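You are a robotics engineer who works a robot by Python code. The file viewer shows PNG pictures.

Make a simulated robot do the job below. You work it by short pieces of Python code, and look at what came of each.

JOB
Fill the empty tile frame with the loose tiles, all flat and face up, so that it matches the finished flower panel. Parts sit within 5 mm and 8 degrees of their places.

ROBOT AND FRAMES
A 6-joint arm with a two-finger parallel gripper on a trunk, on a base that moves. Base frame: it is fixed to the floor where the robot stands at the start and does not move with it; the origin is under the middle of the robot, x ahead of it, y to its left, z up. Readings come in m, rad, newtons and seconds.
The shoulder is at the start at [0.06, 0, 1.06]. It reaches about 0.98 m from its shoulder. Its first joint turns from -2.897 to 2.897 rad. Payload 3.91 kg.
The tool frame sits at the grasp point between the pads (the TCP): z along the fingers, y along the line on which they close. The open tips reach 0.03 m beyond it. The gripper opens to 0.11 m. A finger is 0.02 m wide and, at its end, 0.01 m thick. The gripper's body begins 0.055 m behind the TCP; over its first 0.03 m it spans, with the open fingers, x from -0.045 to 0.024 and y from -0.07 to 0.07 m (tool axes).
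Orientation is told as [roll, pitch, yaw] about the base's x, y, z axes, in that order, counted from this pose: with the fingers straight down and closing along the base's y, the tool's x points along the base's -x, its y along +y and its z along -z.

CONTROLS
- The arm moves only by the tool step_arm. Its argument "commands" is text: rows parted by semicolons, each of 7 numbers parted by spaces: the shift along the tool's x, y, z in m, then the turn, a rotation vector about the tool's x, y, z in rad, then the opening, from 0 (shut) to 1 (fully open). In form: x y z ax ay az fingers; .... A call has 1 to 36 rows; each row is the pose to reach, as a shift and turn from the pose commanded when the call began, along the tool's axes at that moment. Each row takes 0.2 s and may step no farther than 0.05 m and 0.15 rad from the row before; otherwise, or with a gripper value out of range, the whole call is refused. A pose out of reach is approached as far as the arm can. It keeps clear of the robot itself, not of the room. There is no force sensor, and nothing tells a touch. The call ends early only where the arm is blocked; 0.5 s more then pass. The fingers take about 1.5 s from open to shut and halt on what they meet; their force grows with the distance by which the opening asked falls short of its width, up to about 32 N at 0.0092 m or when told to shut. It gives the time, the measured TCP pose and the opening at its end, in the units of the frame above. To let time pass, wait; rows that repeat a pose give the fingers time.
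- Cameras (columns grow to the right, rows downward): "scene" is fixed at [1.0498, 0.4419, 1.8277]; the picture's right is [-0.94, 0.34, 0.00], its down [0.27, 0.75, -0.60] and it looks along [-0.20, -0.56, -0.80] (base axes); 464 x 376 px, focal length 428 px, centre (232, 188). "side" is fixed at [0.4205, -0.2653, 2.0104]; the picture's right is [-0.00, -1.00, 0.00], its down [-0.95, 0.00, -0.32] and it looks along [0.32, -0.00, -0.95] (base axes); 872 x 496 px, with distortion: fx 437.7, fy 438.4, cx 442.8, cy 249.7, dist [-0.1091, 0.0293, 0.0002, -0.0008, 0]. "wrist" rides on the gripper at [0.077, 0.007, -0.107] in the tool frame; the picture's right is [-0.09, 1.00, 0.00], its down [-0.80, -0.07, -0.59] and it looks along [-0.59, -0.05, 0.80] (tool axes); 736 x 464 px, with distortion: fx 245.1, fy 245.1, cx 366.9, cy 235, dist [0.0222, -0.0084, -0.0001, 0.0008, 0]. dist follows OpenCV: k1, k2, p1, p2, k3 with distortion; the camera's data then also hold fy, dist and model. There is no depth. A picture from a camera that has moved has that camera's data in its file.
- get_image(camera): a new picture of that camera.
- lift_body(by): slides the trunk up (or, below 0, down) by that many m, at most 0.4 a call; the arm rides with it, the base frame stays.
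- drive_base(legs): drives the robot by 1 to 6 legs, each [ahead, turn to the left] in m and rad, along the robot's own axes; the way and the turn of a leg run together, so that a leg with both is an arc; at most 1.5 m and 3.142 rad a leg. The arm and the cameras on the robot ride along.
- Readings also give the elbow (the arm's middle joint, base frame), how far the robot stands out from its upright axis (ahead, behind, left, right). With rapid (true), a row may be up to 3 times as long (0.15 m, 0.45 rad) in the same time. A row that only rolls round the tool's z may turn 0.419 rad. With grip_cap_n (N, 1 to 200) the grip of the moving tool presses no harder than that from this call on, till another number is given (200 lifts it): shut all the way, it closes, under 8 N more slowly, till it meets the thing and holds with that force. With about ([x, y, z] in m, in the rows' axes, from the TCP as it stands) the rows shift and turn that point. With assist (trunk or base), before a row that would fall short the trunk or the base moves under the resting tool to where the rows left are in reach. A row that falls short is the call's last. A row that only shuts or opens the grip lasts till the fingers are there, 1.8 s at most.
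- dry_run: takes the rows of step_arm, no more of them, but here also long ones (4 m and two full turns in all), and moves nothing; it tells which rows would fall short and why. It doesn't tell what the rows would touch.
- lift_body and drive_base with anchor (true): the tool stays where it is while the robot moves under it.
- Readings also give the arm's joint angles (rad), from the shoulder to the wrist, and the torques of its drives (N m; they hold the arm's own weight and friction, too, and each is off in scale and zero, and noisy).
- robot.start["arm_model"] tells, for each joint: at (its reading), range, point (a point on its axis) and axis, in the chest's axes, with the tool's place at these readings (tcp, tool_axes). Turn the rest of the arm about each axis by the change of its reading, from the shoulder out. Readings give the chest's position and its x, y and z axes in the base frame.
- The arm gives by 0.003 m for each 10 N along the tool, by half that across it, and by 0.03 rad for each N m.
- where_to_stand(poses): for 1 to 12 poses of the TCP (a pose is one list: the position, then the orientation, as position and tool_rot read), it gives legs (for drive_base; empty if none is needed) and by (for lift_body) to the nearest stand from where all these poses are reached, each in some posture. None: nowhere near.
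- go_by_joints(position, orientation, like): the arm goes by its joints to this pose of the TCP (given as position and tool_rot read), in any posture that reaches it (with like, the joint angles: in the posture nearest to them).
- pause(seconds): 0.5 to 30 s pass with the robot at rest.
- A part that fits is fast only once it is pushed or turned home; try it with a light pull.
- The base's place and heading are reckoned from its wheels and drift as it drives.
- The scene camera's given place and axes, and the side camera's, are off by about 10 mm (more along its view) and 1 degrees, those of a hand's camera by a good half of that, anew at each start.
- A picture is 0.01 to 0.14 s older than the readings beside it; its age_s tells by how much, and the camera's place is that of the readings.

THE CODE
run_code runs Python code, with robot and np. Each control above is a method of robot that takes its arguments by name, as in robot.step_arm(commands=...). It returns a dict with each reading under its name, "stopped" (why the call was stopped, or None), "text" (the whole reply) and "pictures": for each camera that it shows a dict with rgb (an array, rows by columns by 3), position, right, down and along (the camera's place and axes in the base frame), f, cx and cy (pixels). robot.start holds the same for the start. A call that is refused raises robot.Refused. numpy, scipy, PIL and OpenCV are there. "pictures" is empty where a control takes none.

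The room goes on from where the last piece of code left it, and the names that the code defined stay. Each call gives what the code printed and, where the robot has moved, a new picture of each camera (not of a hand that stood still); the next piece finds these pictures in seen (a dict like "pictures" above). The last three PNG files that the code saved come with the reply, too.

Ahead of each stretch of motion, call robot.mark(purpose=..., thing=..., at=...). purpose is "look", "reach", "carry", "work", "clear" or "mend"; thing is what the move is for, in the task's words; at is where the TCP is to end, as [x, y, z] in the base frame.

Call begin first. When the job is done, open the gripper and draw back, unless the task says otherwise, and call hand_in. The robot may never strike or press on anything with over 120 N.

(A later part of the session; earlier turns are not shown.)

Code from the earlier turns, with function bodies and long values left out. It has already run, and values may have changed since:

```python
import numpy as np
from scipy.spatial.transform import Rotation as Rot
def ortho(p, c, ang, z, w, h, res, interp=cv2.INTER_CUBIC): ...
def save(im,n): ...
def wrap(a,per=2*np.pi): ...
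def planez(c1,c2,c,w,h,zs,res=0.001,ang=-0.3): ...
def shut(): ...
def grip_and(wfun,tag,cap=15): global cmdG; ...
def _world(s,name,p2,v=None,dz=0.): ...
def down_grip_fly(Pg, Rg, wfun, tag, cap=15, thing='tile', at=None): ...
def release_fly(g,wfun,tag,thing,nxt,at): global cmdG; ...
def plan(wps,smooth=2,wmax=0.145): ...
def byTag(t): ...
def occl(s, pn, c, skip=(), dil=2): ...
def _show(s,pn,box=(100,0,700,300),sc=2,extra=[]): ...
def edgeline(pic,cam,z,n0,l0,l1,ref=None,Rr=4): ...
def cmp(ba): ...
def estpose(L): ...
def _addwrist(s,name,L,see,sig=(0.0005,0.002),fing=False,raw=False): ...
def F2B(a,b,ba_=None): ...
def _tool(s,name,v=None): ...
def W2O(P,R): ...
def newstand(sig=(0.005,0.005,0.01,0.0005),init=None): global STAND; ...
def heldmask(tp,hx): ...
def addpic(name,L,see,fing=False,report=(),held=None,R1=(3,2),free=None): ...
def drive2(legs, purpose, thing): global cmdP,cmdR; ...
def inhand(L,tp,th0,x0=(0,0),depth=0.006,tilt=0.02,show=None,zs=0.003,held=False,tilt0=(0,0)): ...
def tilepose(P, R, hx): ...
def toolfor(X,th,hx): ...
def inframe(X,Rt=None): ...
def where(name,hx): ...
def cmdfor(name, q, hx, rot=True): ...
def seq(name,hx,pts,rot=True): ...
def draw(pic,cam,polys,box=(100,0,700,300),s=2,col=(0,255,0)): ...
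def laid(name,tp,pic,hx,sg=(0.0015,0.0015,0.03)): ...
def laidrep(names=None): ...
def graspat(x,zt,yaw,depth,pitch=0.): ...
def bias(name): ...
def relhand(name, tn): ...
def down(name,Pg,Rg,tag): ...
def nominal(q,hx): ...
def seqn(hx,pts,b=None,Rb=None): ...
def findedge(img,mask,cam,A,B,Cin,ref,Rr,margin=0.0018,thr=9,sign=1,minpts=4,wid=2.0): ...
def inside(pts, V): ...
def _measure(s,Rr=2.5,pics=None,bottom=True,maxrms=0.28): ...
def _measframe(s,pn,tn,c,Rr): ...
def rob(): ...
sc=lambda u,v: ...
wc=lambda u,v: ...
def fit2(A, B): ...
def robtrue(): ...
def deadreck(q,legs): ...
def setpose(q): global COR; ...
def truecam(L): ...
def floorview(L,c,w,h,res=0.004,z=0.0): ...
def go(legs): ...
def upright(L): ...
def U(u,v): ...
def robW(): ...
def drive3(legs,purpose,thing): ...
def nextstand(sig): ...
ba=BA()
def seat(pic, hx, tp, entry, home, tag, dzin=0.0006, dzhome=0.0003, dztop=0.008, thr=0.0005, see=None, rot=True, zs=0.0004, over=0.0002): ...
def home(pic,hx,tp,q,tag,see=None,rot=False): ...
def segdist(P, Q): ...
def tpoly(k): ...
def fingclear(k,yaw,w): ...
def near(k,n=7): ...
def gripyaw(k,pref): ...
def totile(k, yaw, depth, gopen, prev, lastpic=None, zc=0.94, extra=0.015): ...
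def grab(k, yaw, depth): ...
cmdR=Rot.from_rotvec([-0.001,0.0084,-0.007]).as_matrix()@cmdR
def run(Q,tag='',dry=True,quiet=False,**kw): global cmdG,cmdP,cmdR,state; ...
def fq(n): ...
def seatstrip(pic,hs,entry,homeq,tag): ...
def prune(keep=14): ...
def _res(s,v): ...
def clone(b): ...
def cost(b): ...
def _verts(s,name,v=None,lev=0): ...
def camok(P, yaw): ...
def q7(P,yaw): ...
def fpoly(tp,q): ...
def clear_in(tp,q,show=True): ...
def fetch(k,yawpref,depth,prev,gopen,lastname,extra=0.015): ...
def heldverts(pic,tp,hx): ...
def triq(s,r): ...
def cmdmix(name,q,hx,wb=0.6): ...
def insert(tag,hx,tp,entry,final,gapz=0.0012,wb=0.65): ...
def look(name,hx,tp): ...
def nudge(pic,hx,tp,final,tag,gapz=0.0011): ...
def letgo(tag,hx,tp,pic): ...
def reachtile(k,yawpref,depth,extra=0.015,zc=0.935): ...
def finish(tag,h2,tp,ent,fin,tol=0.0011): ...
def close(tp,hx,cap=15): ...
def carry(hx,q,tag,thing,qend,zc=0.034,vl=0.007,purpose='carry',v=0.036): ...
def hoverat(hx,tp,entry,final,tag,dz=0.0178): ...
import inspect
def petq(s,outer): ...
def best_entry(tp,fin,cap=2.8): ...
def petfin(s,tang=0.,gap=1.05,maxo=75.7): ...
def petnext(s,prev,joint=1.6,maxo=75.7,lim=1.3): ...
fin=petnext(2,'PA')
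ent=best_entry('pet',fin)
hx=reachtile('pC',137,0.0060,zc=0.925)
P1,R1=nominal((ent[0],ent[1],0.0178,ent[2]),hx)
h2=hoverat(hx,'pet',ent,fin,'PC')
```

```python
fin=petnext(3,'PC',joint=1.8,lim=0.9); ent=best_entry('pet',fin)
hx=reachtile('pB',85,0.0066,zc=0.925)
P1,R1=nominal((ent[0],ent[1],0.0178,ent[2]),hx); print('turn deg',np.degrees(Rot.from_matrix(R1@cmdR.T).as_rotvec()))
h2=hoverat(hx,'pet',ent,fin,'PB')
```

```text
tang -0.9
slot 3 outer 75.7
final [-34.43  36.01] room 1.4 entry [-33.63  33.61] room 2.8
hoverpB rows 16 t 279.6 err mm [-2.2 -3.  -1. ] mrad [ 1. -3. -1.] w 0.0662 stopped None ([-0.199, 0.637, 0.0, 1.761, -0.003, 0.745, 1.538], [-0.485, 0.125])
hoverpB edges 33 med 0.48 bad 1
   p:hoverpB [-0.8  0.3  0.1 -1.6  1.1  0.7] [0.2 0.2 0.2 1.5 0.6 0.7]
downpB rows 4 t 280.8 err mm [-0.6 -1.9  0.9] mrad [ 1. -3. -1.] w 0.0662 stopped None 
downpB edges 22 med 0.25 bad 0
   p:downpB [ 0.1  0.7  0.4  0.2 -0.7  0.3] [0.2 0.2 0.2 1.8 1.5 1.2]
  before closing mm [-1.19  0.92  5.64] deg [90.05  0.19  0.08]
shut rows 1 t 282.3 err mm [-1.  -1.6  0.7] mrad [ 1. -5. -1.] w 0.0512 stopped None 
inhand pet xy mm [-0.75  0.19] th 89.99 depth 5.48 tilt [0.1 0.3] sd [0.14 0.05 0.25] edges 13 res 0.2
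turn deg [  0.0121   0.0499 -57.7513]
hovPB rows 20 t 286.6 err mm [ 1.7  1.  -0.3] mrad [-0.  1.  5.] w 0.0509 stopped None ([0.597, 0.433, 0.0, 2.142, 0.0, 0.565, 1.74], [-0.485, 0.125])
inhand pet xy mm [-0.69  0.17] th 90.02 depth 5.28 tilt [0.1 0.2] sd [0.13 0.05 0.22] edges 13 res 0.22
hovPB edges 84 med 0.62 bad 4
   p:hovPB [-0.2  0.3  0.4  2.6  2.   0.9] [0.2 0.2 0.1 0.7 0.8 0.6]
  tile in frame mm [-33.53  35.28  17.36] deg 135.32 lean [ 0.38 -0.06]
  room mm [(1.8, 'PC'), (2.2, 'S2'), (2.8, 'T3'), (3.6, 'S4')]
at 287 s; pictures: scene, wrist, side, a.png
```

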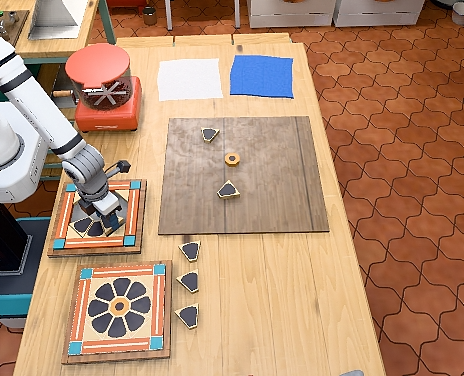

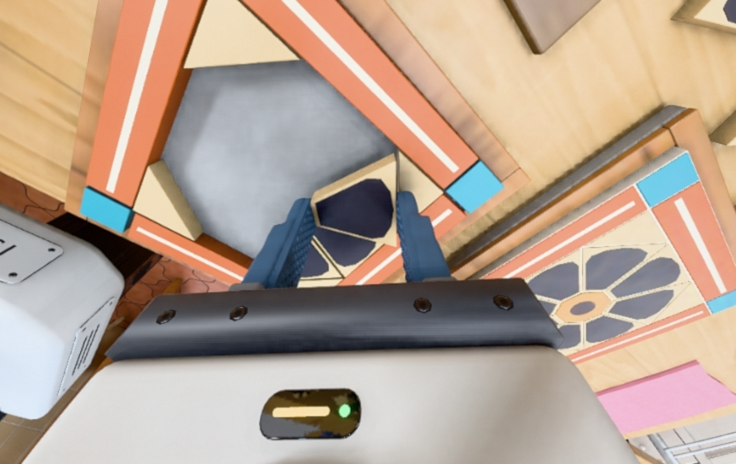

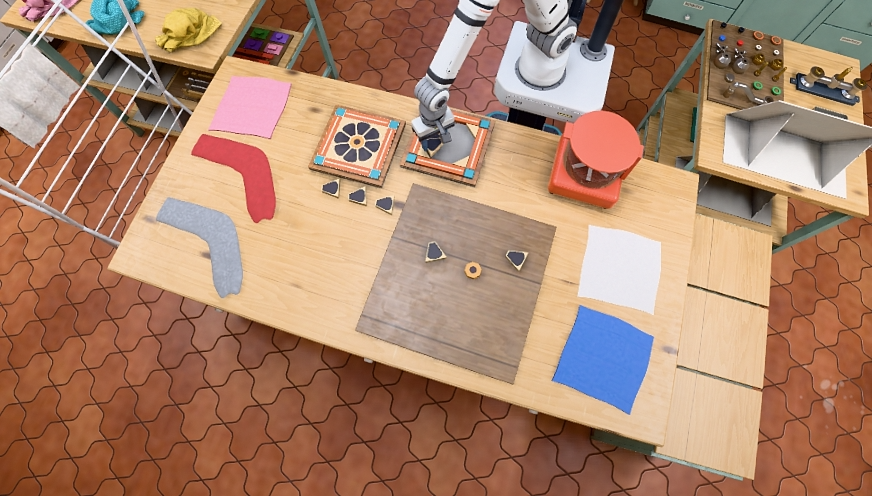

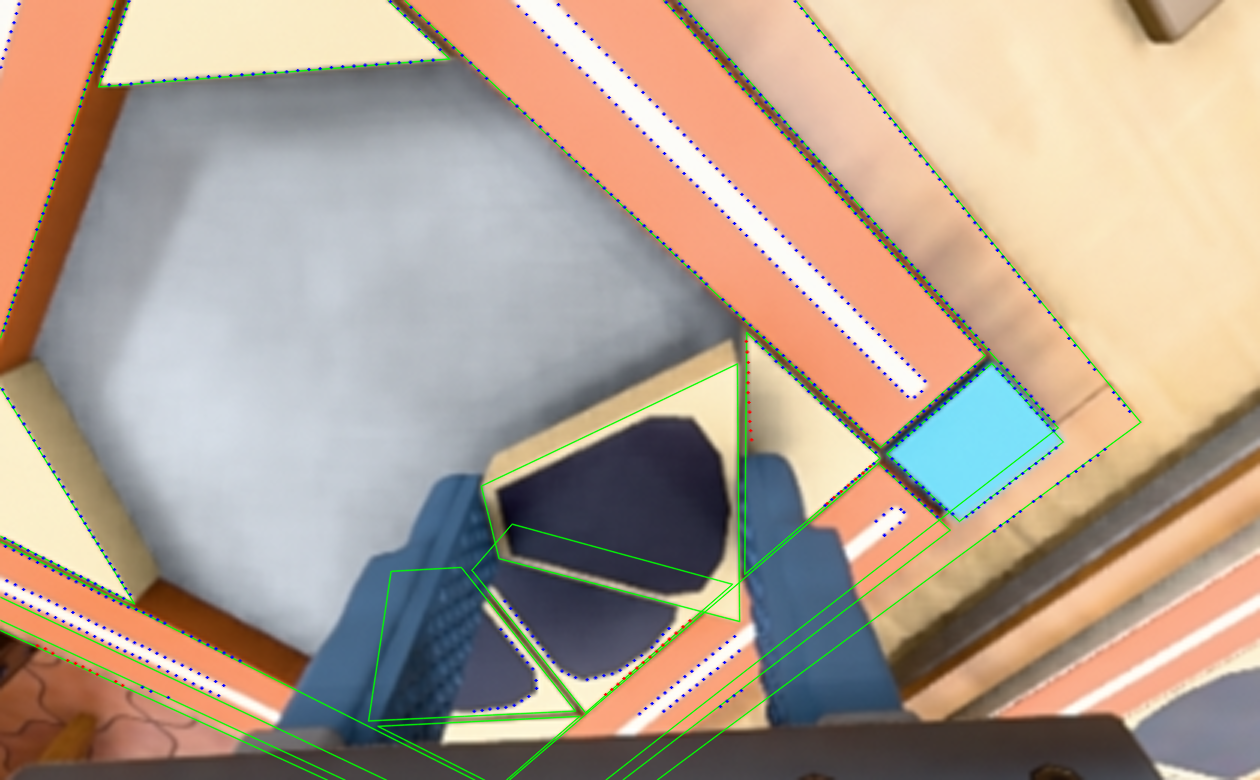

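```python
finish('PB',h2,'pet',ent,fin)
```

```text
seatPB rows 7 t 288.5 err mm [ 0.6  0.6 -0.6] mrad [ 1.  0. -1.] w 0.0509 stopped None 
inhand pet xy mm [-0.57  0.15] th 90.04 depth 5.1 tilt [ 0. -0.] sd [0.16 0.05 0.28] edges 13 res 0.13
seatPB edges 79 med 0.45 bad 5
   p:seatPB [-0.5  0.1  0.   1.1  2.7  1.3] [0.2 0.2 0.1 0.6 0.7 0.6]
  tile in frame mm [-35.37  36.6    5.9 ] deg 134.84 lean [ 0.13 -0.08]
  room mm [(0.9, 'S2'), (0.9, 'T3'), (1.8, 'S4'), (2.8, 'PC')]
  tips above the tiles mm 0.8
homePB rows 2 t 289.0 err mm [-0.3  0.2 -0.7] mrad [ 3.  1. -1.] w 0.0509 stopped None 
inhand pet xy mm [-0.57  0.16] th 90.01 depth 5.09 tilt [0. 0.] sd [0.16 0.05 0.28] edges 13 res 0.14
homePB edges 81 med 0.44 bad 5
   p:homePB [-0.   0.2  0.6  1.9  2.5  1.2] [0.2 0.2 0.1 0.6 0.7 0.6]
  tile in frame mm [-34.3   35.46   5.77] deg 134.81 lean [ 0.17 -0.12]
  room mm [(2.1, 'S2'), (2.2, 'PC'), (2.3, 'T3'), (2.9, 'S4')]
  tips above the tiles mm 0.68
laid PB [-34.15  35.  ] 134.65 moved mm [ 0.15 -0.46] edges 9 res 0.16
at 290 s; pictures: scene, wrist, side, a.png, b.png
```

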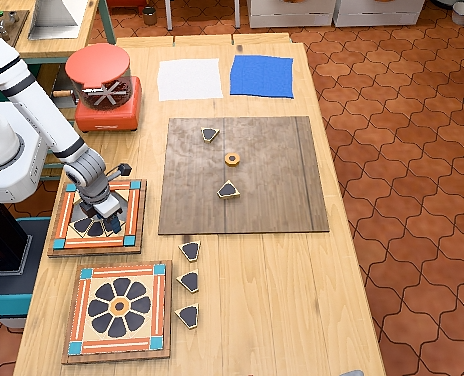

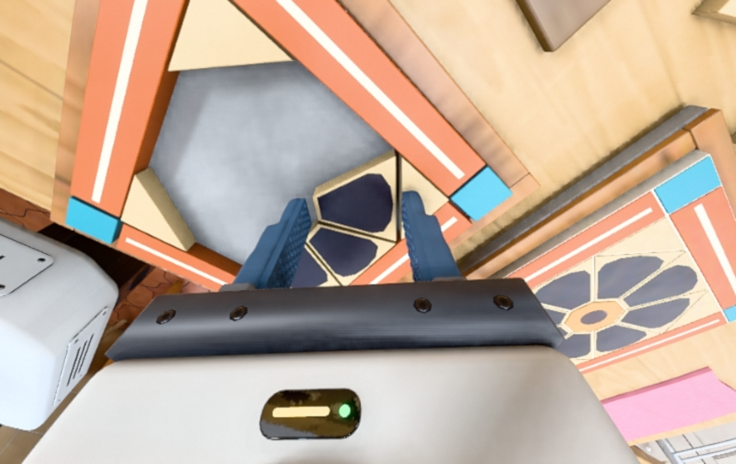

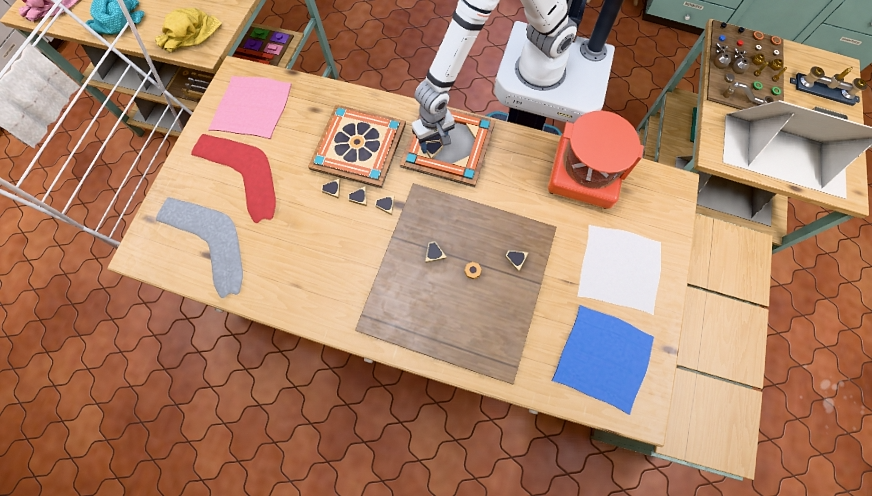

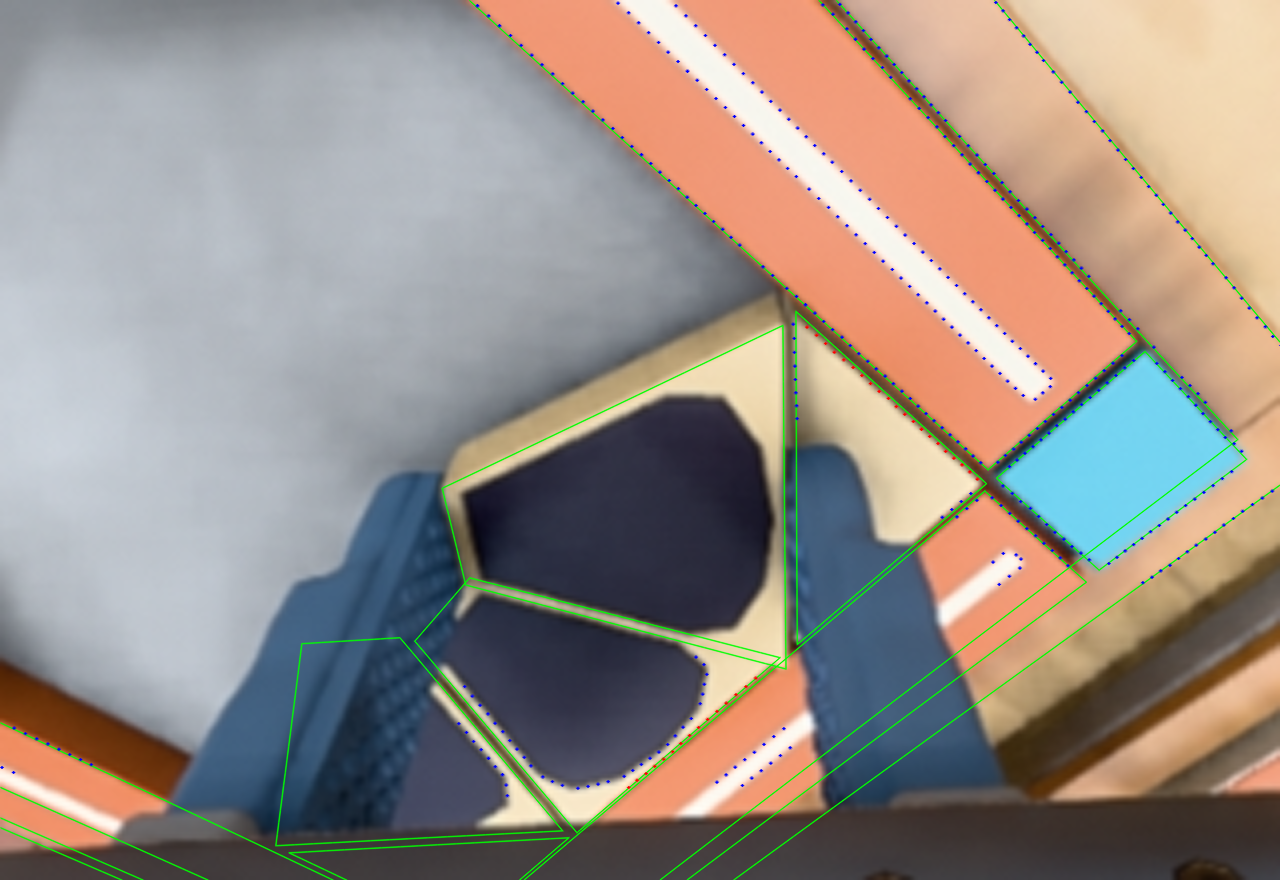

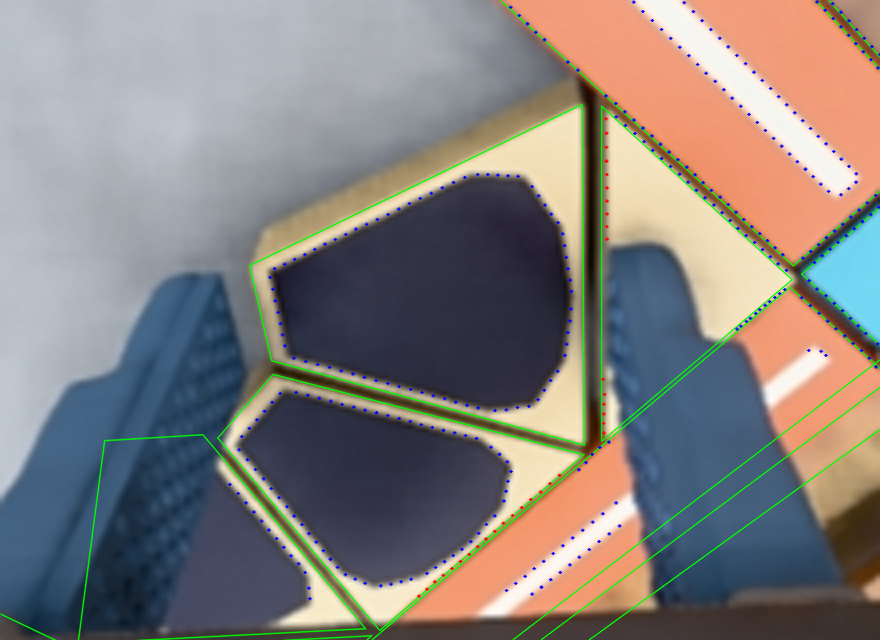

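```python
fin=petnext(4,'PB',joint=1.8,lim=0.9); ent=best_entry('pet',fin,cap=2.5)
hx=reachtile('pE',102,0.0066,zc=0.925)
P1,R1=nominal((ent[0],ent[1],0.0178,ent[2]),hx); print('turn deg',np.degrees(Rot.from_matrix(R1@cmdR.T).as_rotvec()))
h2=hoverat(hx,'pet',ent,fin,'PE')
```

```text
tang -0.2
slot 4 outer 75.45
final [-49.45   0.25] room 1.1 entry [-46.85  -1.55] room 2.48
hoverpE rows 15 t 293.0 err mm [ 0.2 -0.5 -0.5] mrad [-4.  2.  5.] w 0.0661 stopped None ([0.209, 0.942, 0.0, 1.148, 0.005, 1.051, 0.833], [-0.485, 0.125])
hoverpE edges 19 med 0.27 bad 0
   p:hoverpE [ 0.4 -0.2  0.4 -0.5 -2.8 -1.9] [0.2 0.2 0.2 1.8 1.1 1.4]
downpE rows 4 t 294.1 err mm [ 0.5 -1.6  0.1] mrad [-5.  3.  4.] w 0.0661 stopped None 
downpE edges 20 med 0.25 bad 0
   p:downpE [ 0.3 -0.1  0.7 -0.8  1.1  0.3] [0.2 0.2 0.2 1.7 1.8 1.4]
  before closing mm [0.04 0.98 6.48] deg [89.78 -0.18 -0.28]
shut rows 1 t 295.5 err mm [ 0.3 -1.4  0.3] mrad [-7.  2.  3.] w 0.0513 stopped None 
inhand pet xy mm [0.47 0.19] th 90.04 depth 6.02 tilt [0. 0.] sd [0.14 0.05 0.25] edges 13 res 0.27
turn deg [  0.0606  -0.0431 -29.1735]
hovPE rows 17 t 299.4 err mm [-0.8  1.7  0.1] mrad [ 3. -0.  0.] w 0.0511 stopped None ([0.506, 0.421, 0.0, 2.164, -0.003, 0.557, 1.054], [-0.485, 0.125])
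inhand pet xy mm [0.45 0.21] th 90.07 depth 5.97 tilt [0.  0.1] sd [0.13 0.05 0.22] edges 13 res 0.19
hovPE edges 68 med 0.45 bad 4
   p:hovPE [ 0.1 -0.4  0.6  0.4  2.4  0.1] [0.2 0.2 0.2 0.7 0.9 0.6]
  tile in frame mm [-47.83  -0.55  18.2 ] deg -179.88 lean [ 0.15 -0.05]
  room mm [(1.9, 'PB'), (2.5, 'T1'), (2.7, 'S4'), (4.7, 'T3')]
at 299 s; pictures: scene, wrist, side, a.png
```

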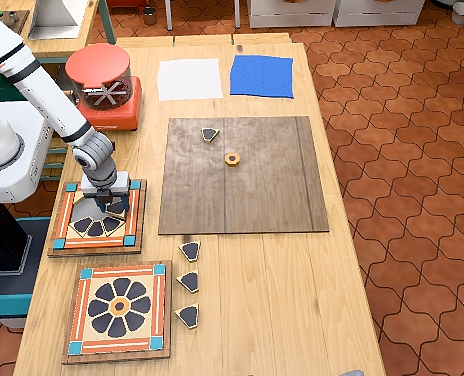

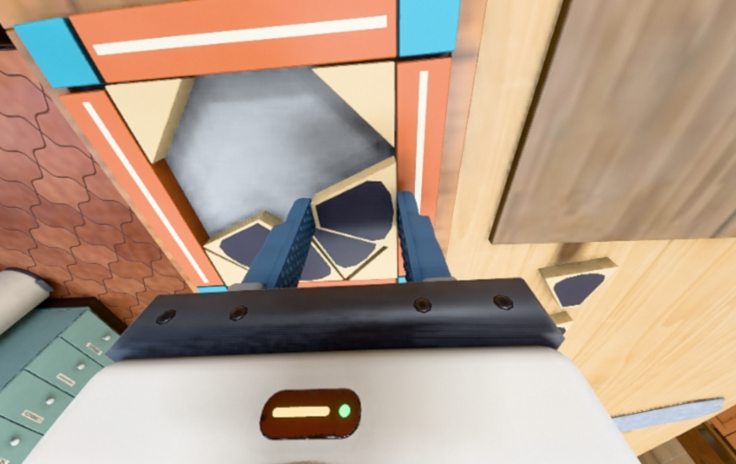

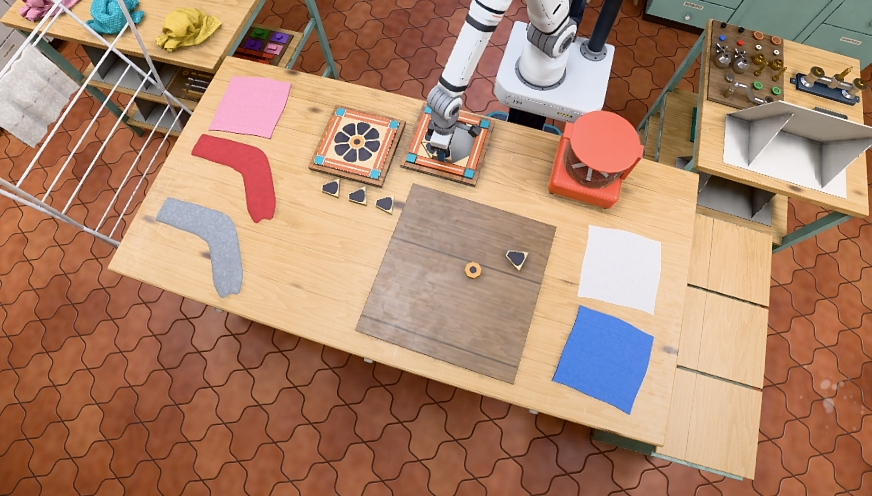

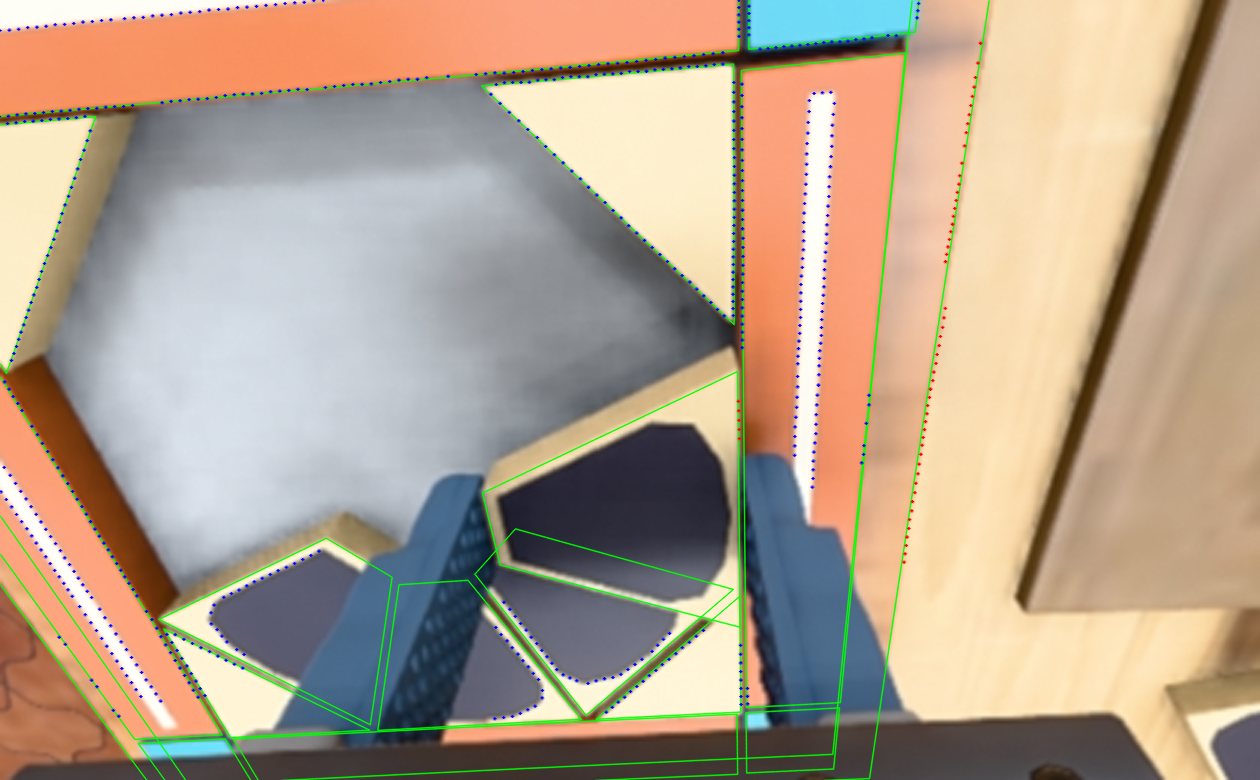

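```python
finish('PE',h2,'pet',ent,fin,tol=0.0014)
```

```text
seatPE rows 7 t 301.1 err mm [ 0.5  0.5 -0.5] mrad [4. 1. 1.] w 0.0511 stopped None 
inhand pet xy mm [0.5  0.21] th 90.08 depth 5.9 tilt [-0.  0.] sd [0.16 0.05 0.29] edges 13 res 0.18
seatPE edges 63 med 0.55 bad 2
   p:seatPE [-0.3 -0.6  0.1  0.1  1.8  0.7] [0.2 0.1 0.2 0.7 0.8 0.6]
  tile in frame mm [-48.42  -0.25   6.5 ] deg -179.88 lean [ 0.1  -0.06]
  room mm [(1.9, 'PB'), (2.1, 'S4'), (2.6, 'T1'), (4.1, 'T3')]
  tips above the tiles mm 0.6
laid PE [-47.69  -1.01] -179.94 moved mm [ 0.74 -0.76] edges 9 res 0.22
at 302 s; pictures: scene, wrist, side, a.png, b.png
```

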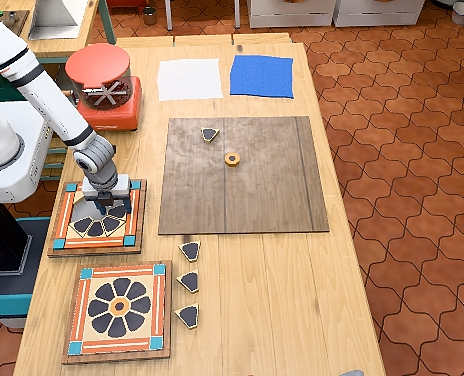

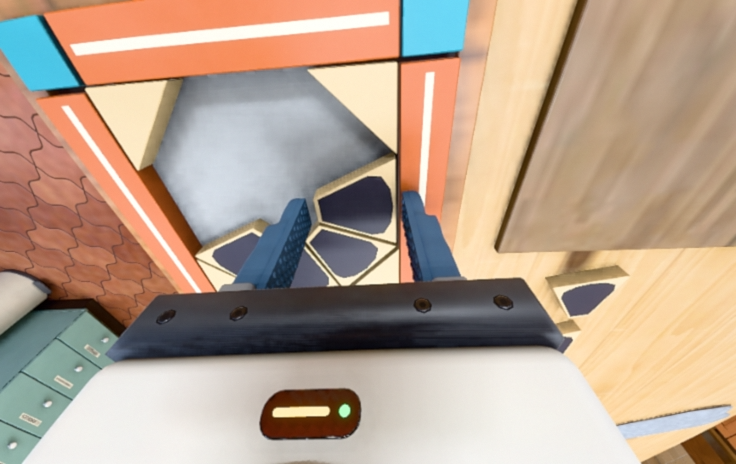

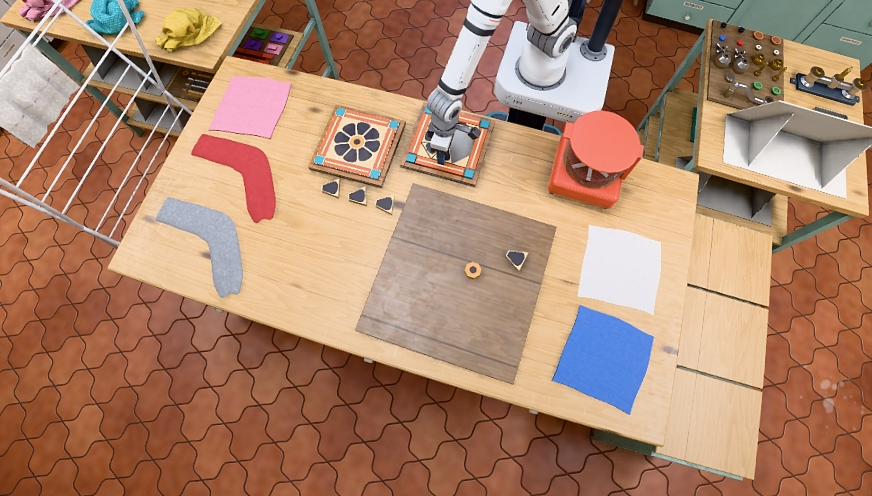

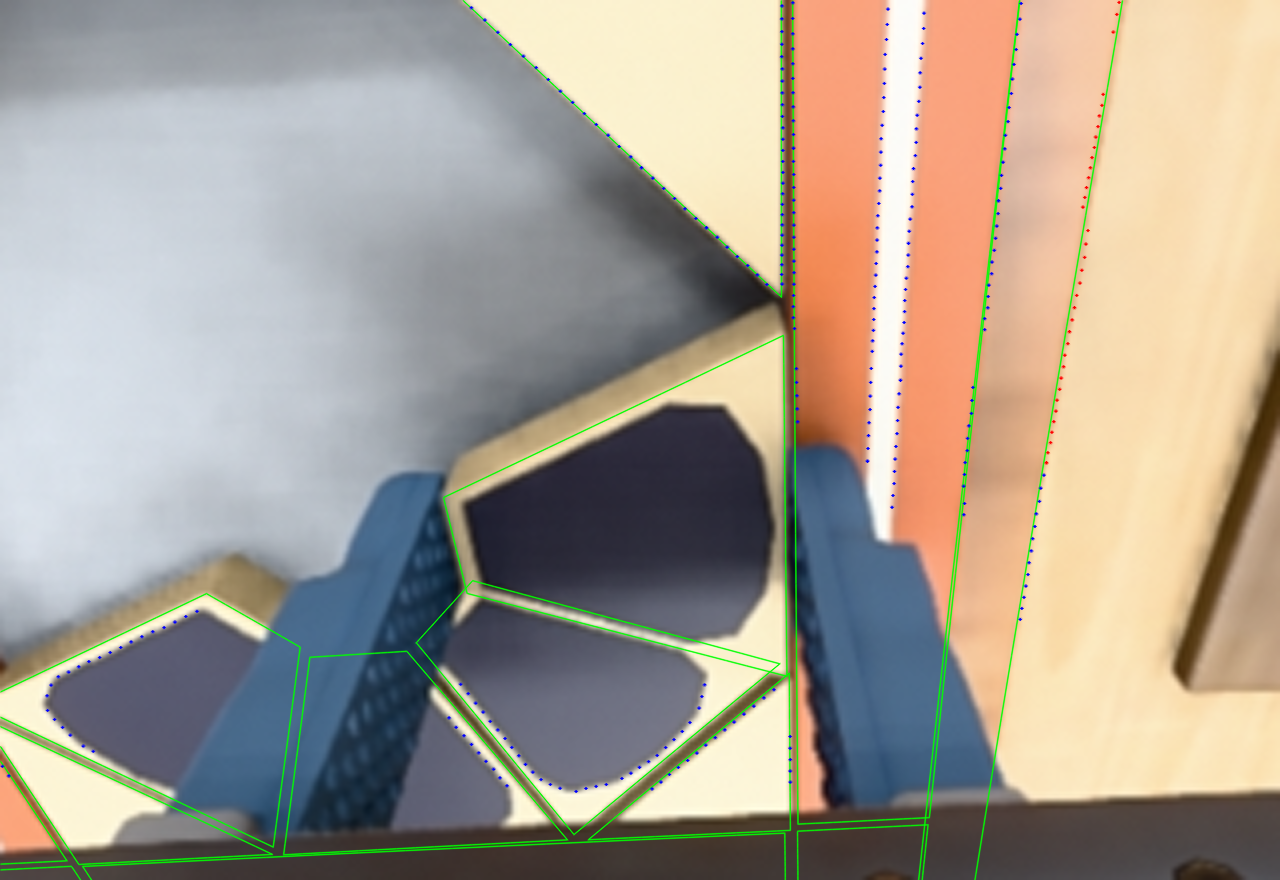

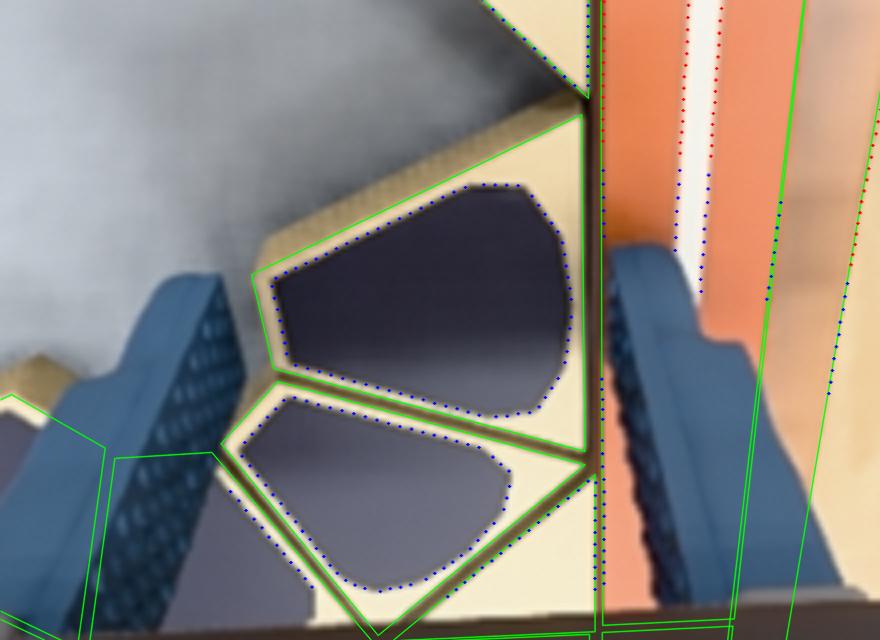

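```python
insert.__defaults__=(0.0018,0.65); nudge.__defaults__=(0.0018,)
def finish(tag,h2,tp,ent,fin,tol=0.0011):
    hx=h2.copy(); hx[4:]=0; hx[2]=np.round(hx[2]/(np.pi/2))*np.pi/2+0.5*wrap(hx[2],np.pi/2)
    h3,q=insert(tag,hx,tp,ent,fin); pic='seat'+tag
    if abs(h3[3]-hx[3])>0.0013 or np.abs(h3[4:]).max()>0.03: raise RuntimeError('the tile moved in the hand')
    h3[3]=(h3[3]+hx[3])/2
    u=np.array([np.cos(fin[2]),np.sin(fin[2])]); t=np.array([-u[1],u[0]]); e=q[:2]-fin[:2]
    n=t*0.924-u*0.383; print('  off: outward',round(e@u*1000,2),'toward the free side',round(e@n*1000,2))
    if (tp=='pet' and (e@n>tol or e@u<-0.0013)) or np.linalg.norm(e)>0.002 or q[2]-h3[3]>0.0035:
        h3,q=nudge(pic,h3*[1,1,1,1,0,0],tp,fin,tag); pic='home'+tag
    letgo(tag,h3,tp,pic)
def petnext(s,prev,joint=1.6,maxo=75.7,lim=1.3,gap=0.9):
    best=None
    import io,contextlib
    for t in np.arange(-lim,lim+0.01,0.1):
        with contextlib.redirect_stdout(io.StringIO()): q=petfin(s,t,gap=gap,maxo=maxo)
        d=segdist(fpoly('pet',q),fpoly('pet',fq(prev)))*1000
        if best is None or abs(d-joint)<best[0]: best=(abs(d-joint),t)
    print('tang',round(best[1],2)); return petfin(s,best[1],gap=gap,maxo=maxo)
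laidrep()
fin=petnext(5,'PE',joint=0.5,lim=1.3); ent=best_entry('pet',fin,cap=2.5)
hx=reachtile('pD',151,0.0064,zc=0.925)
P1,R1=nominal((ent[0],ent[1],0.0178,ent[2]),hx); print('turn deg',np.degrees(Rot.from_matrix(R1@cmdR.T).as_rotvec()))
h2=hoverat(hx,'pet',ent,fin,'PD')
```

```text
Q3 [-90.23 -90.02] -0.04
   Q2 [-89.92  89.75] 0.29
   S4 [-89.54   0.08] -179.67
   Q4 [ 89.6  -90.33] 179.62
   Q1 [90.17 89.72] -90.06
   S1 [90.21  0.39] -0.09
   S2 [ 0.31 90.08] -90.11
   S3 [ -1.13 -90.18] -90.11
   T4 [ 64.73 -65.5 ] -45.11
   T3 [-64.75  65.82] 134.92
   T1 [-64.12 -64.74] -135.36
   T2 [64.71 65.59] 45.13
   PA [35.49 34.21] 44.9
   PC [ 1.12 50.36] 90.29
   PB [-33.95  34.91] 134.61
   PE [-47.69  -1.01] -179.94
tang 0.1
slot 5 outer 75.5
final [-34.86 -35.2 ] room 0.5 entry [-32.06 -35.6 ] room 1.93
hoverpD rows 16 t 305.5 err mm [ 1.2 -0.1  0.3] mrad [ 3. -1. -0.] w 0.0661 stopped None ([-0.126, 0.794, 0.0, 1.445, -0.002, 0.902, 0.323], [-0.485, 0.125])
hoverpD edges 13 med 0.2 bad 0
   p:hoverpD [-0.1  0.2  0.6  0.4  0.3  0.2] [0.2 0.2 0.3 1.9 1.9 1.9]
downpD rows 4 t 306.6 err mm [0.8 0.4 1.1] mrad [ 3. -1. -0.] w 0.0661 stopped None 
downpD edges 14 med 0.22 bad 0
   p:downpD [-0.1 -0.7 -0.4 -0.3  0.2 -0.2] [0.2 0.2 0.3 1.9 1.9 1.8]
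  before closing mm [-0.28 -0.57  6.47] deg [89.93  0.16  0.05]
shut rows 1 t 308.1 err mm [0.6 0.3 1.3] mrad [ 3. -1. -0.] w 0.0513 stopped None 
inhand pet xy mm [0.17 0.2 ] th 90.05 depth 5.85 tilt [0.  0.4] sd [0.15 0.05 0.26] edges 13 res 0.33
turn deg [ -0.029    0.0194 -32.9634]
hovPD rows 19 t 312.1 err mm [0.2 1.3 0.3] mrad [-1.  1. -1.] w 0.0513 stopped None ([0.452, 0.37, 0.0, 2.253, 0.003, 0.518, 0.319], [-0.485, 0.125])
inhand pet xy mm [-0.64  0.16] th 90.12 depth 5.2 tilt [-0.   1.3] sd [0.15 0.06 0.26] edges 13 res 0.5
  SHIFTED in the hand?
inhand pet xy mm [0.42 0.21] th 90.07 depth 3.07 tilt [0.  0.1] sd [0.19 0.05 0.34] edges 13 res 0.18
hovPD edges 95 med 0.46 bad 4
   p:hovPD [-0.8  0.1 -0.4 -1.6 -0.  -0. ] [0.2 0.2 0.1 0.8 0.7 0.6]
  tile in frame mm [-33.15 -35.04  15.35] deg -134.95 lean [-0.03  0.23]
  room mm [(1.0, 'PE'), (2.4, 'T1'), (2.5, 'S3'), (3.9, 'S4')]
at 312 s; pictures: scene, wrist, side, a.png
```

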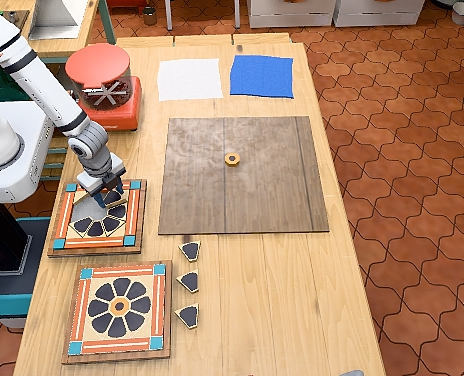

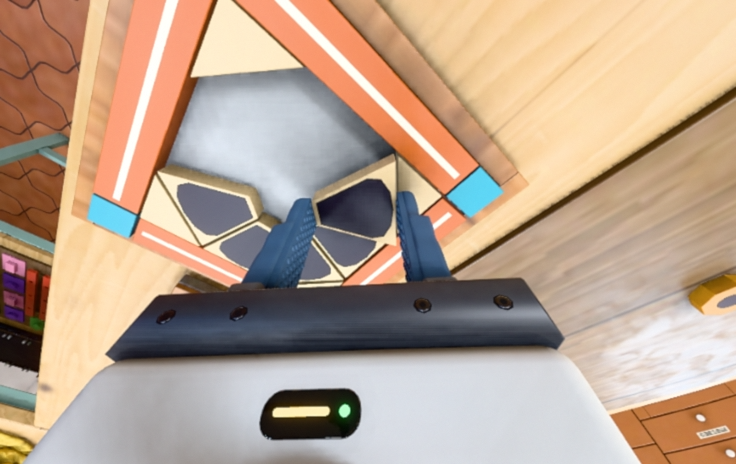

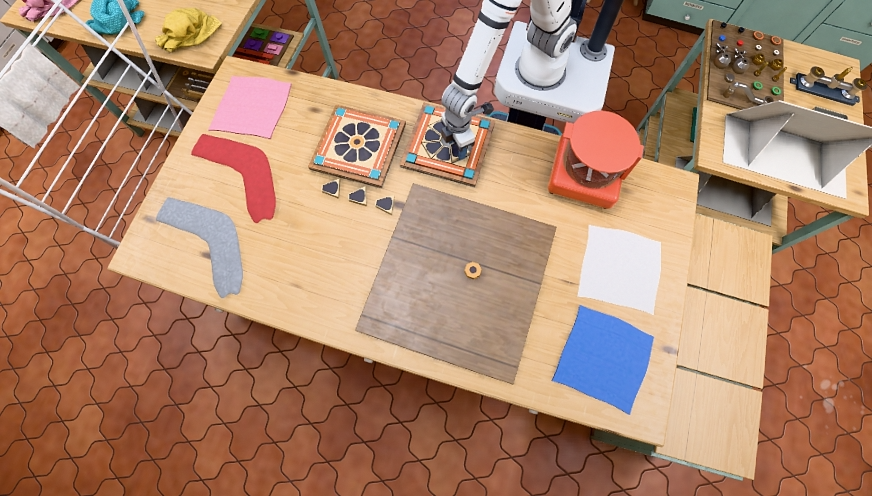

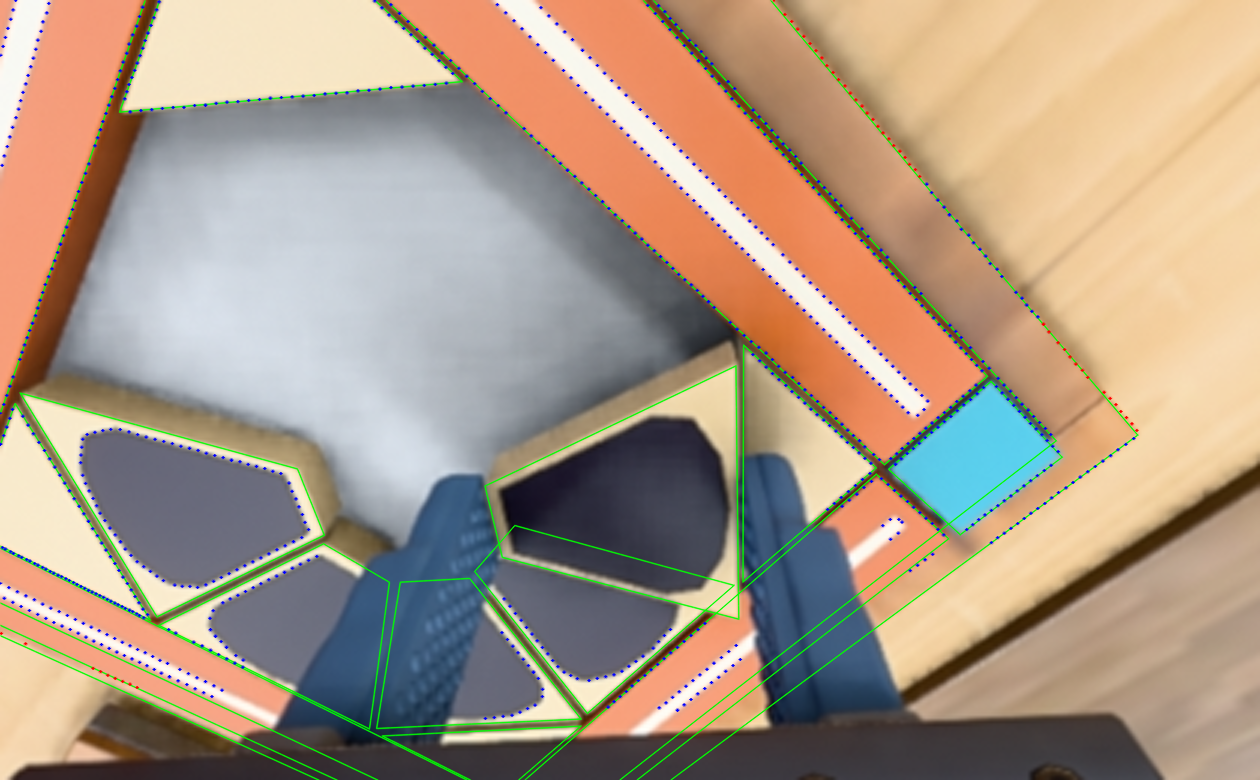

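```python
finish('PD',h2,'pet',ent,fin)
```

```text
seatPD rows 7 t 313.6 err mm [-1.  -0.9 -1.3] mrad [-2. -1. -1.] w 0.0513 stopped None 
inhand pet xy mm [0.52 0.19] th 90.09 depth 2.99 tilt [-0.  -0.2] sd [0.16 0.05 0.29] edges 13 res 0.1
seatPD edges 90 med 0.49 bad 3
   p:seatPD [-0.5  0.1  0.4 -2.2 -0.1  0.6] [0.2 0.2 0.1 0.7 0.6 0.6]
  tile in frame mm [-35.15 -35.72   3.68] deg -134.93 lean [0.03 0.  ]
  room mm [(0.4, 'T1'), (0.9, 'PE'), (1.8, 'S3'), (1.9, 'S4')]
  tips above the tiles mm 0.69
  off: outward 0.57 toward the free side -0.07
laid PD [-34.9  -36.85] -134.84 moved mm [ 0.25 -1.13] edges 9 res 0.13
at 314 s; pictures: scene, wrist, side, a.png, b.png
```

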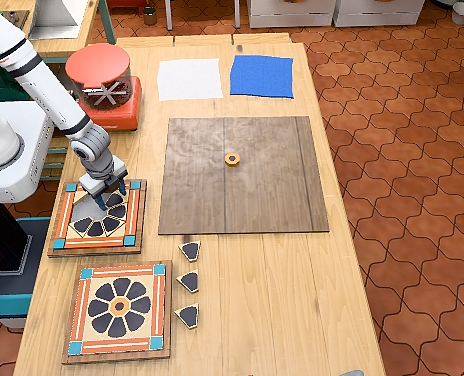

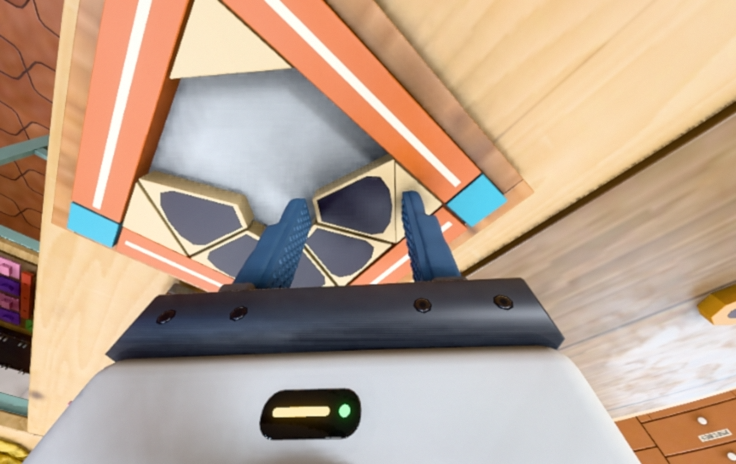

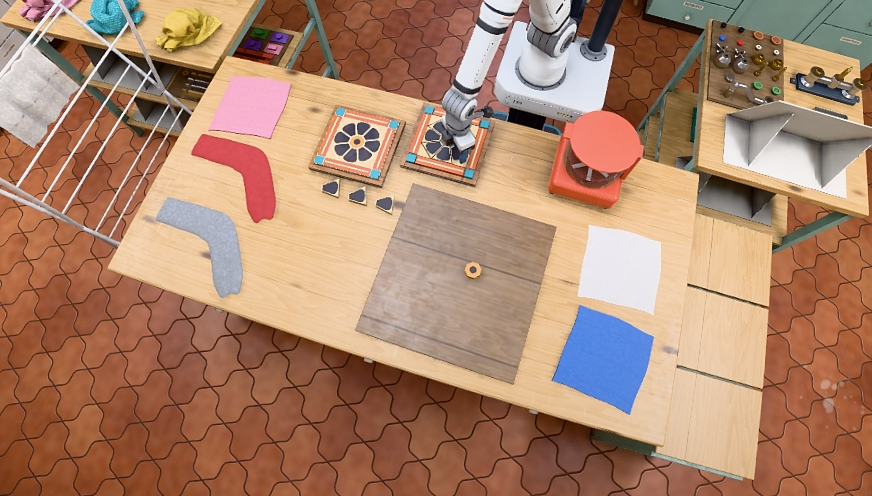

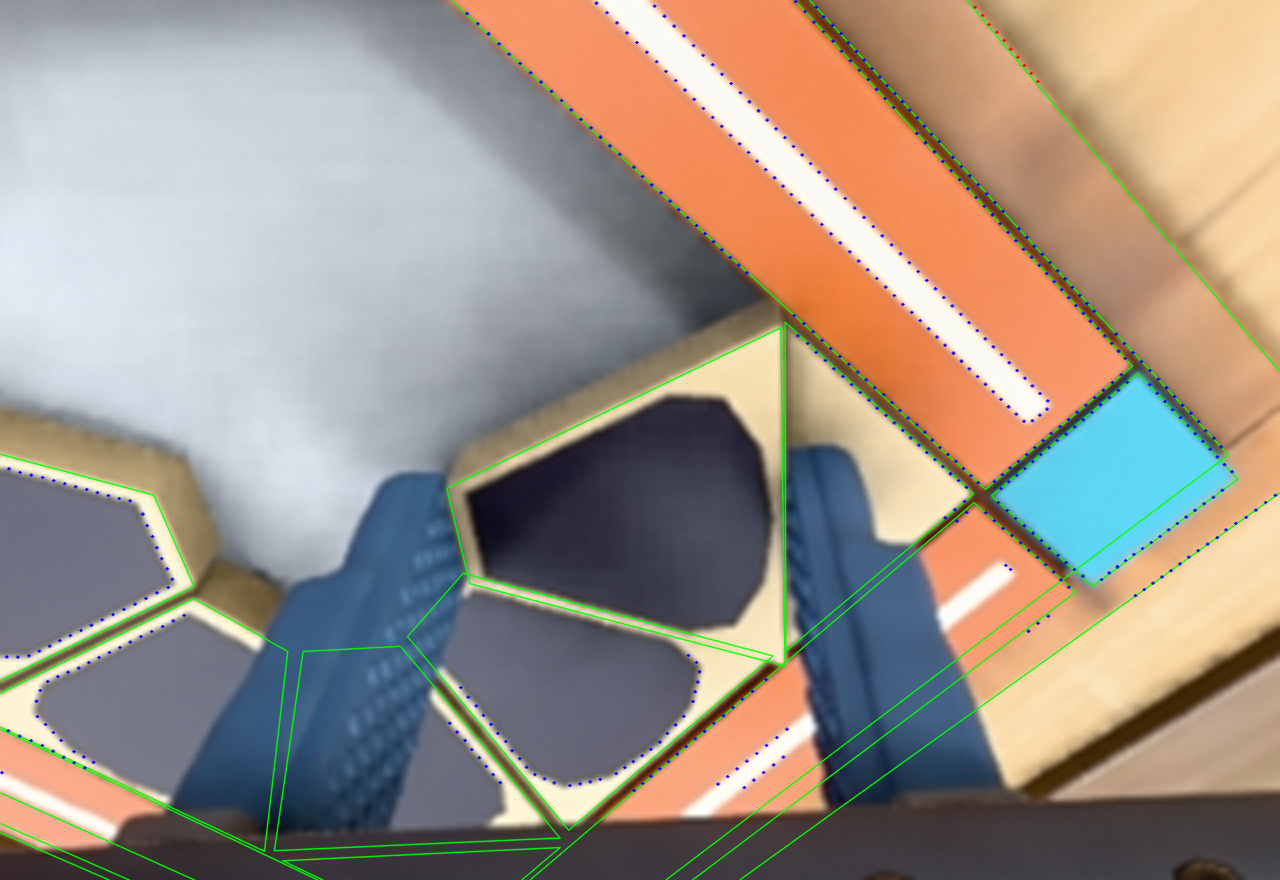

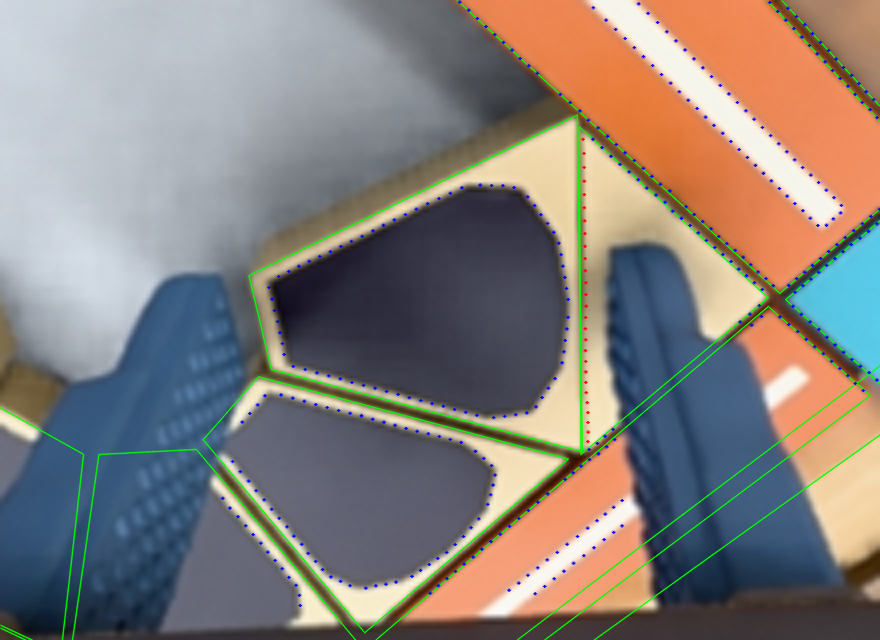

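```python
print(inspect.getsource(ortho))
x=ba.v['t:wF']
ims=[]
for pn in ['openPE','hovPE']:
    cam=ba.cam(pn); 
    im=draw(ba.pics[pn]['pic'],cam,[ba.verts('wF',lev=0)],(480,200,700,340),4); ims.append(im)
save(np.vstack(ims),'a.png')
print(type(cam), cam.keys() if hasattr(cam,'keys') else '')
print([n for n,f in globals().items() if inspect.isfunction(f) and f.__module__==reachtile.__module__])
```

```text
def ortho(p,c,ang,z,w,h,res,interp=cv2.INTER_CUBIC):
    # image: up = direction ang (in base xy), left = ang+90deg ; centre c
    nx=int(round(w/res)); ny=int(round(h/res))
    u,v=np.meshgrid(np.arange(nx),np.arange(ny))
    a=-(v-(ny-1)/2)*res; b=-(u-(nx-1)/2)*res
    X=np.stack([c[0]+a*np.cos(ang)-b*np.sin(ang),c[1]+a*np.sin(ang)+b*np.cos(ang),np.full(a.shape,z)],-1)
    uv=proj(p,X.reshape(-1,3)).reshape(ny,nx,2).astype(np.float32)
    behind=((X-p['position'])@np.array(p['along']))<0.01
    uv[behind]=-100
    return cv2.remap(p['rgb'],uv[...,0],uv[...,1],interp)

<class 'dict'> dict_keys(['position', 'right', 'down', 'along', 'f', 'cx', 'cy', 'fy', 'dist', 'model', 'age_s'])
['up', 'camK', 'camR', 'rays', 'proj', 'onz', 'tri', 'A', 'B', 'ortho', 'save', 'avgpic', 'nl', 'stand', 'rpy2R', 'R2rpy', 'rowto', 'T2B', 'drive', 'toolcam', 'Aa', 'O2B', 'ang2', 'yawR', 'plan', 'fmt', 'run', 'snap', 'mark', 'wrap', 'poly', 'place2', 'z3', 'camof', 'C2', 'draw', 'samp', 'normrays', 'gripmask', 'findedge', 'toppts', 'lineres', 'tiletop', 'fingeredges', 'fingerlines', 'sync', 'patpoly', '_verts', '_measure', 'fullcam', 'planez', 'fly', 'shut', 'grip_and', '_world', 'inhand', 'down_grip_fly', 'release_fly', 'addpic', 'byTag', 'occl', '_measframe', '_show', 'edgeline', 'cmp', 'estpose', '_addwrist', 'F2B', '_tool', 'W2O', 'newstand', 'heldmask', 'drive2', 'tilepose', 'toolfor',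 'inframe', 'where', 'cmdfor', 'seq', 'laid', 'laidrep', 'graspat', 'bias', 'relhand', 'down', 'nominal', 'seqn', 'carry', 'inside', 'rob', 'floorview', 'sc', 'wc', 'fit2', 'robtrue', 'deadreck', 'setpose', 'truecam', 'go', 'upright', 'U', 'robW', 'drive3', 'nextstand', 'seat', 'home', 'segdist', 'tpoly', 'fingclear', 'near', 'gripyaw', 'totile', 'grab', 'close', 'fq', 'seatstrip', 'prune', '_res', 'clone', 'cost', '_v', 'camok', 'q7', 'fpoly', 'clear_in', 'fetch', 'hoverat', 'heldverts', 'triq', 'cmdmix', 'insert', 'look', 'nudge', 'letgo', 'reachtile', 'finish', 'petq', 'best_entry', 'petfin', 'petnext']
at 314 s; pictures: a.png
```

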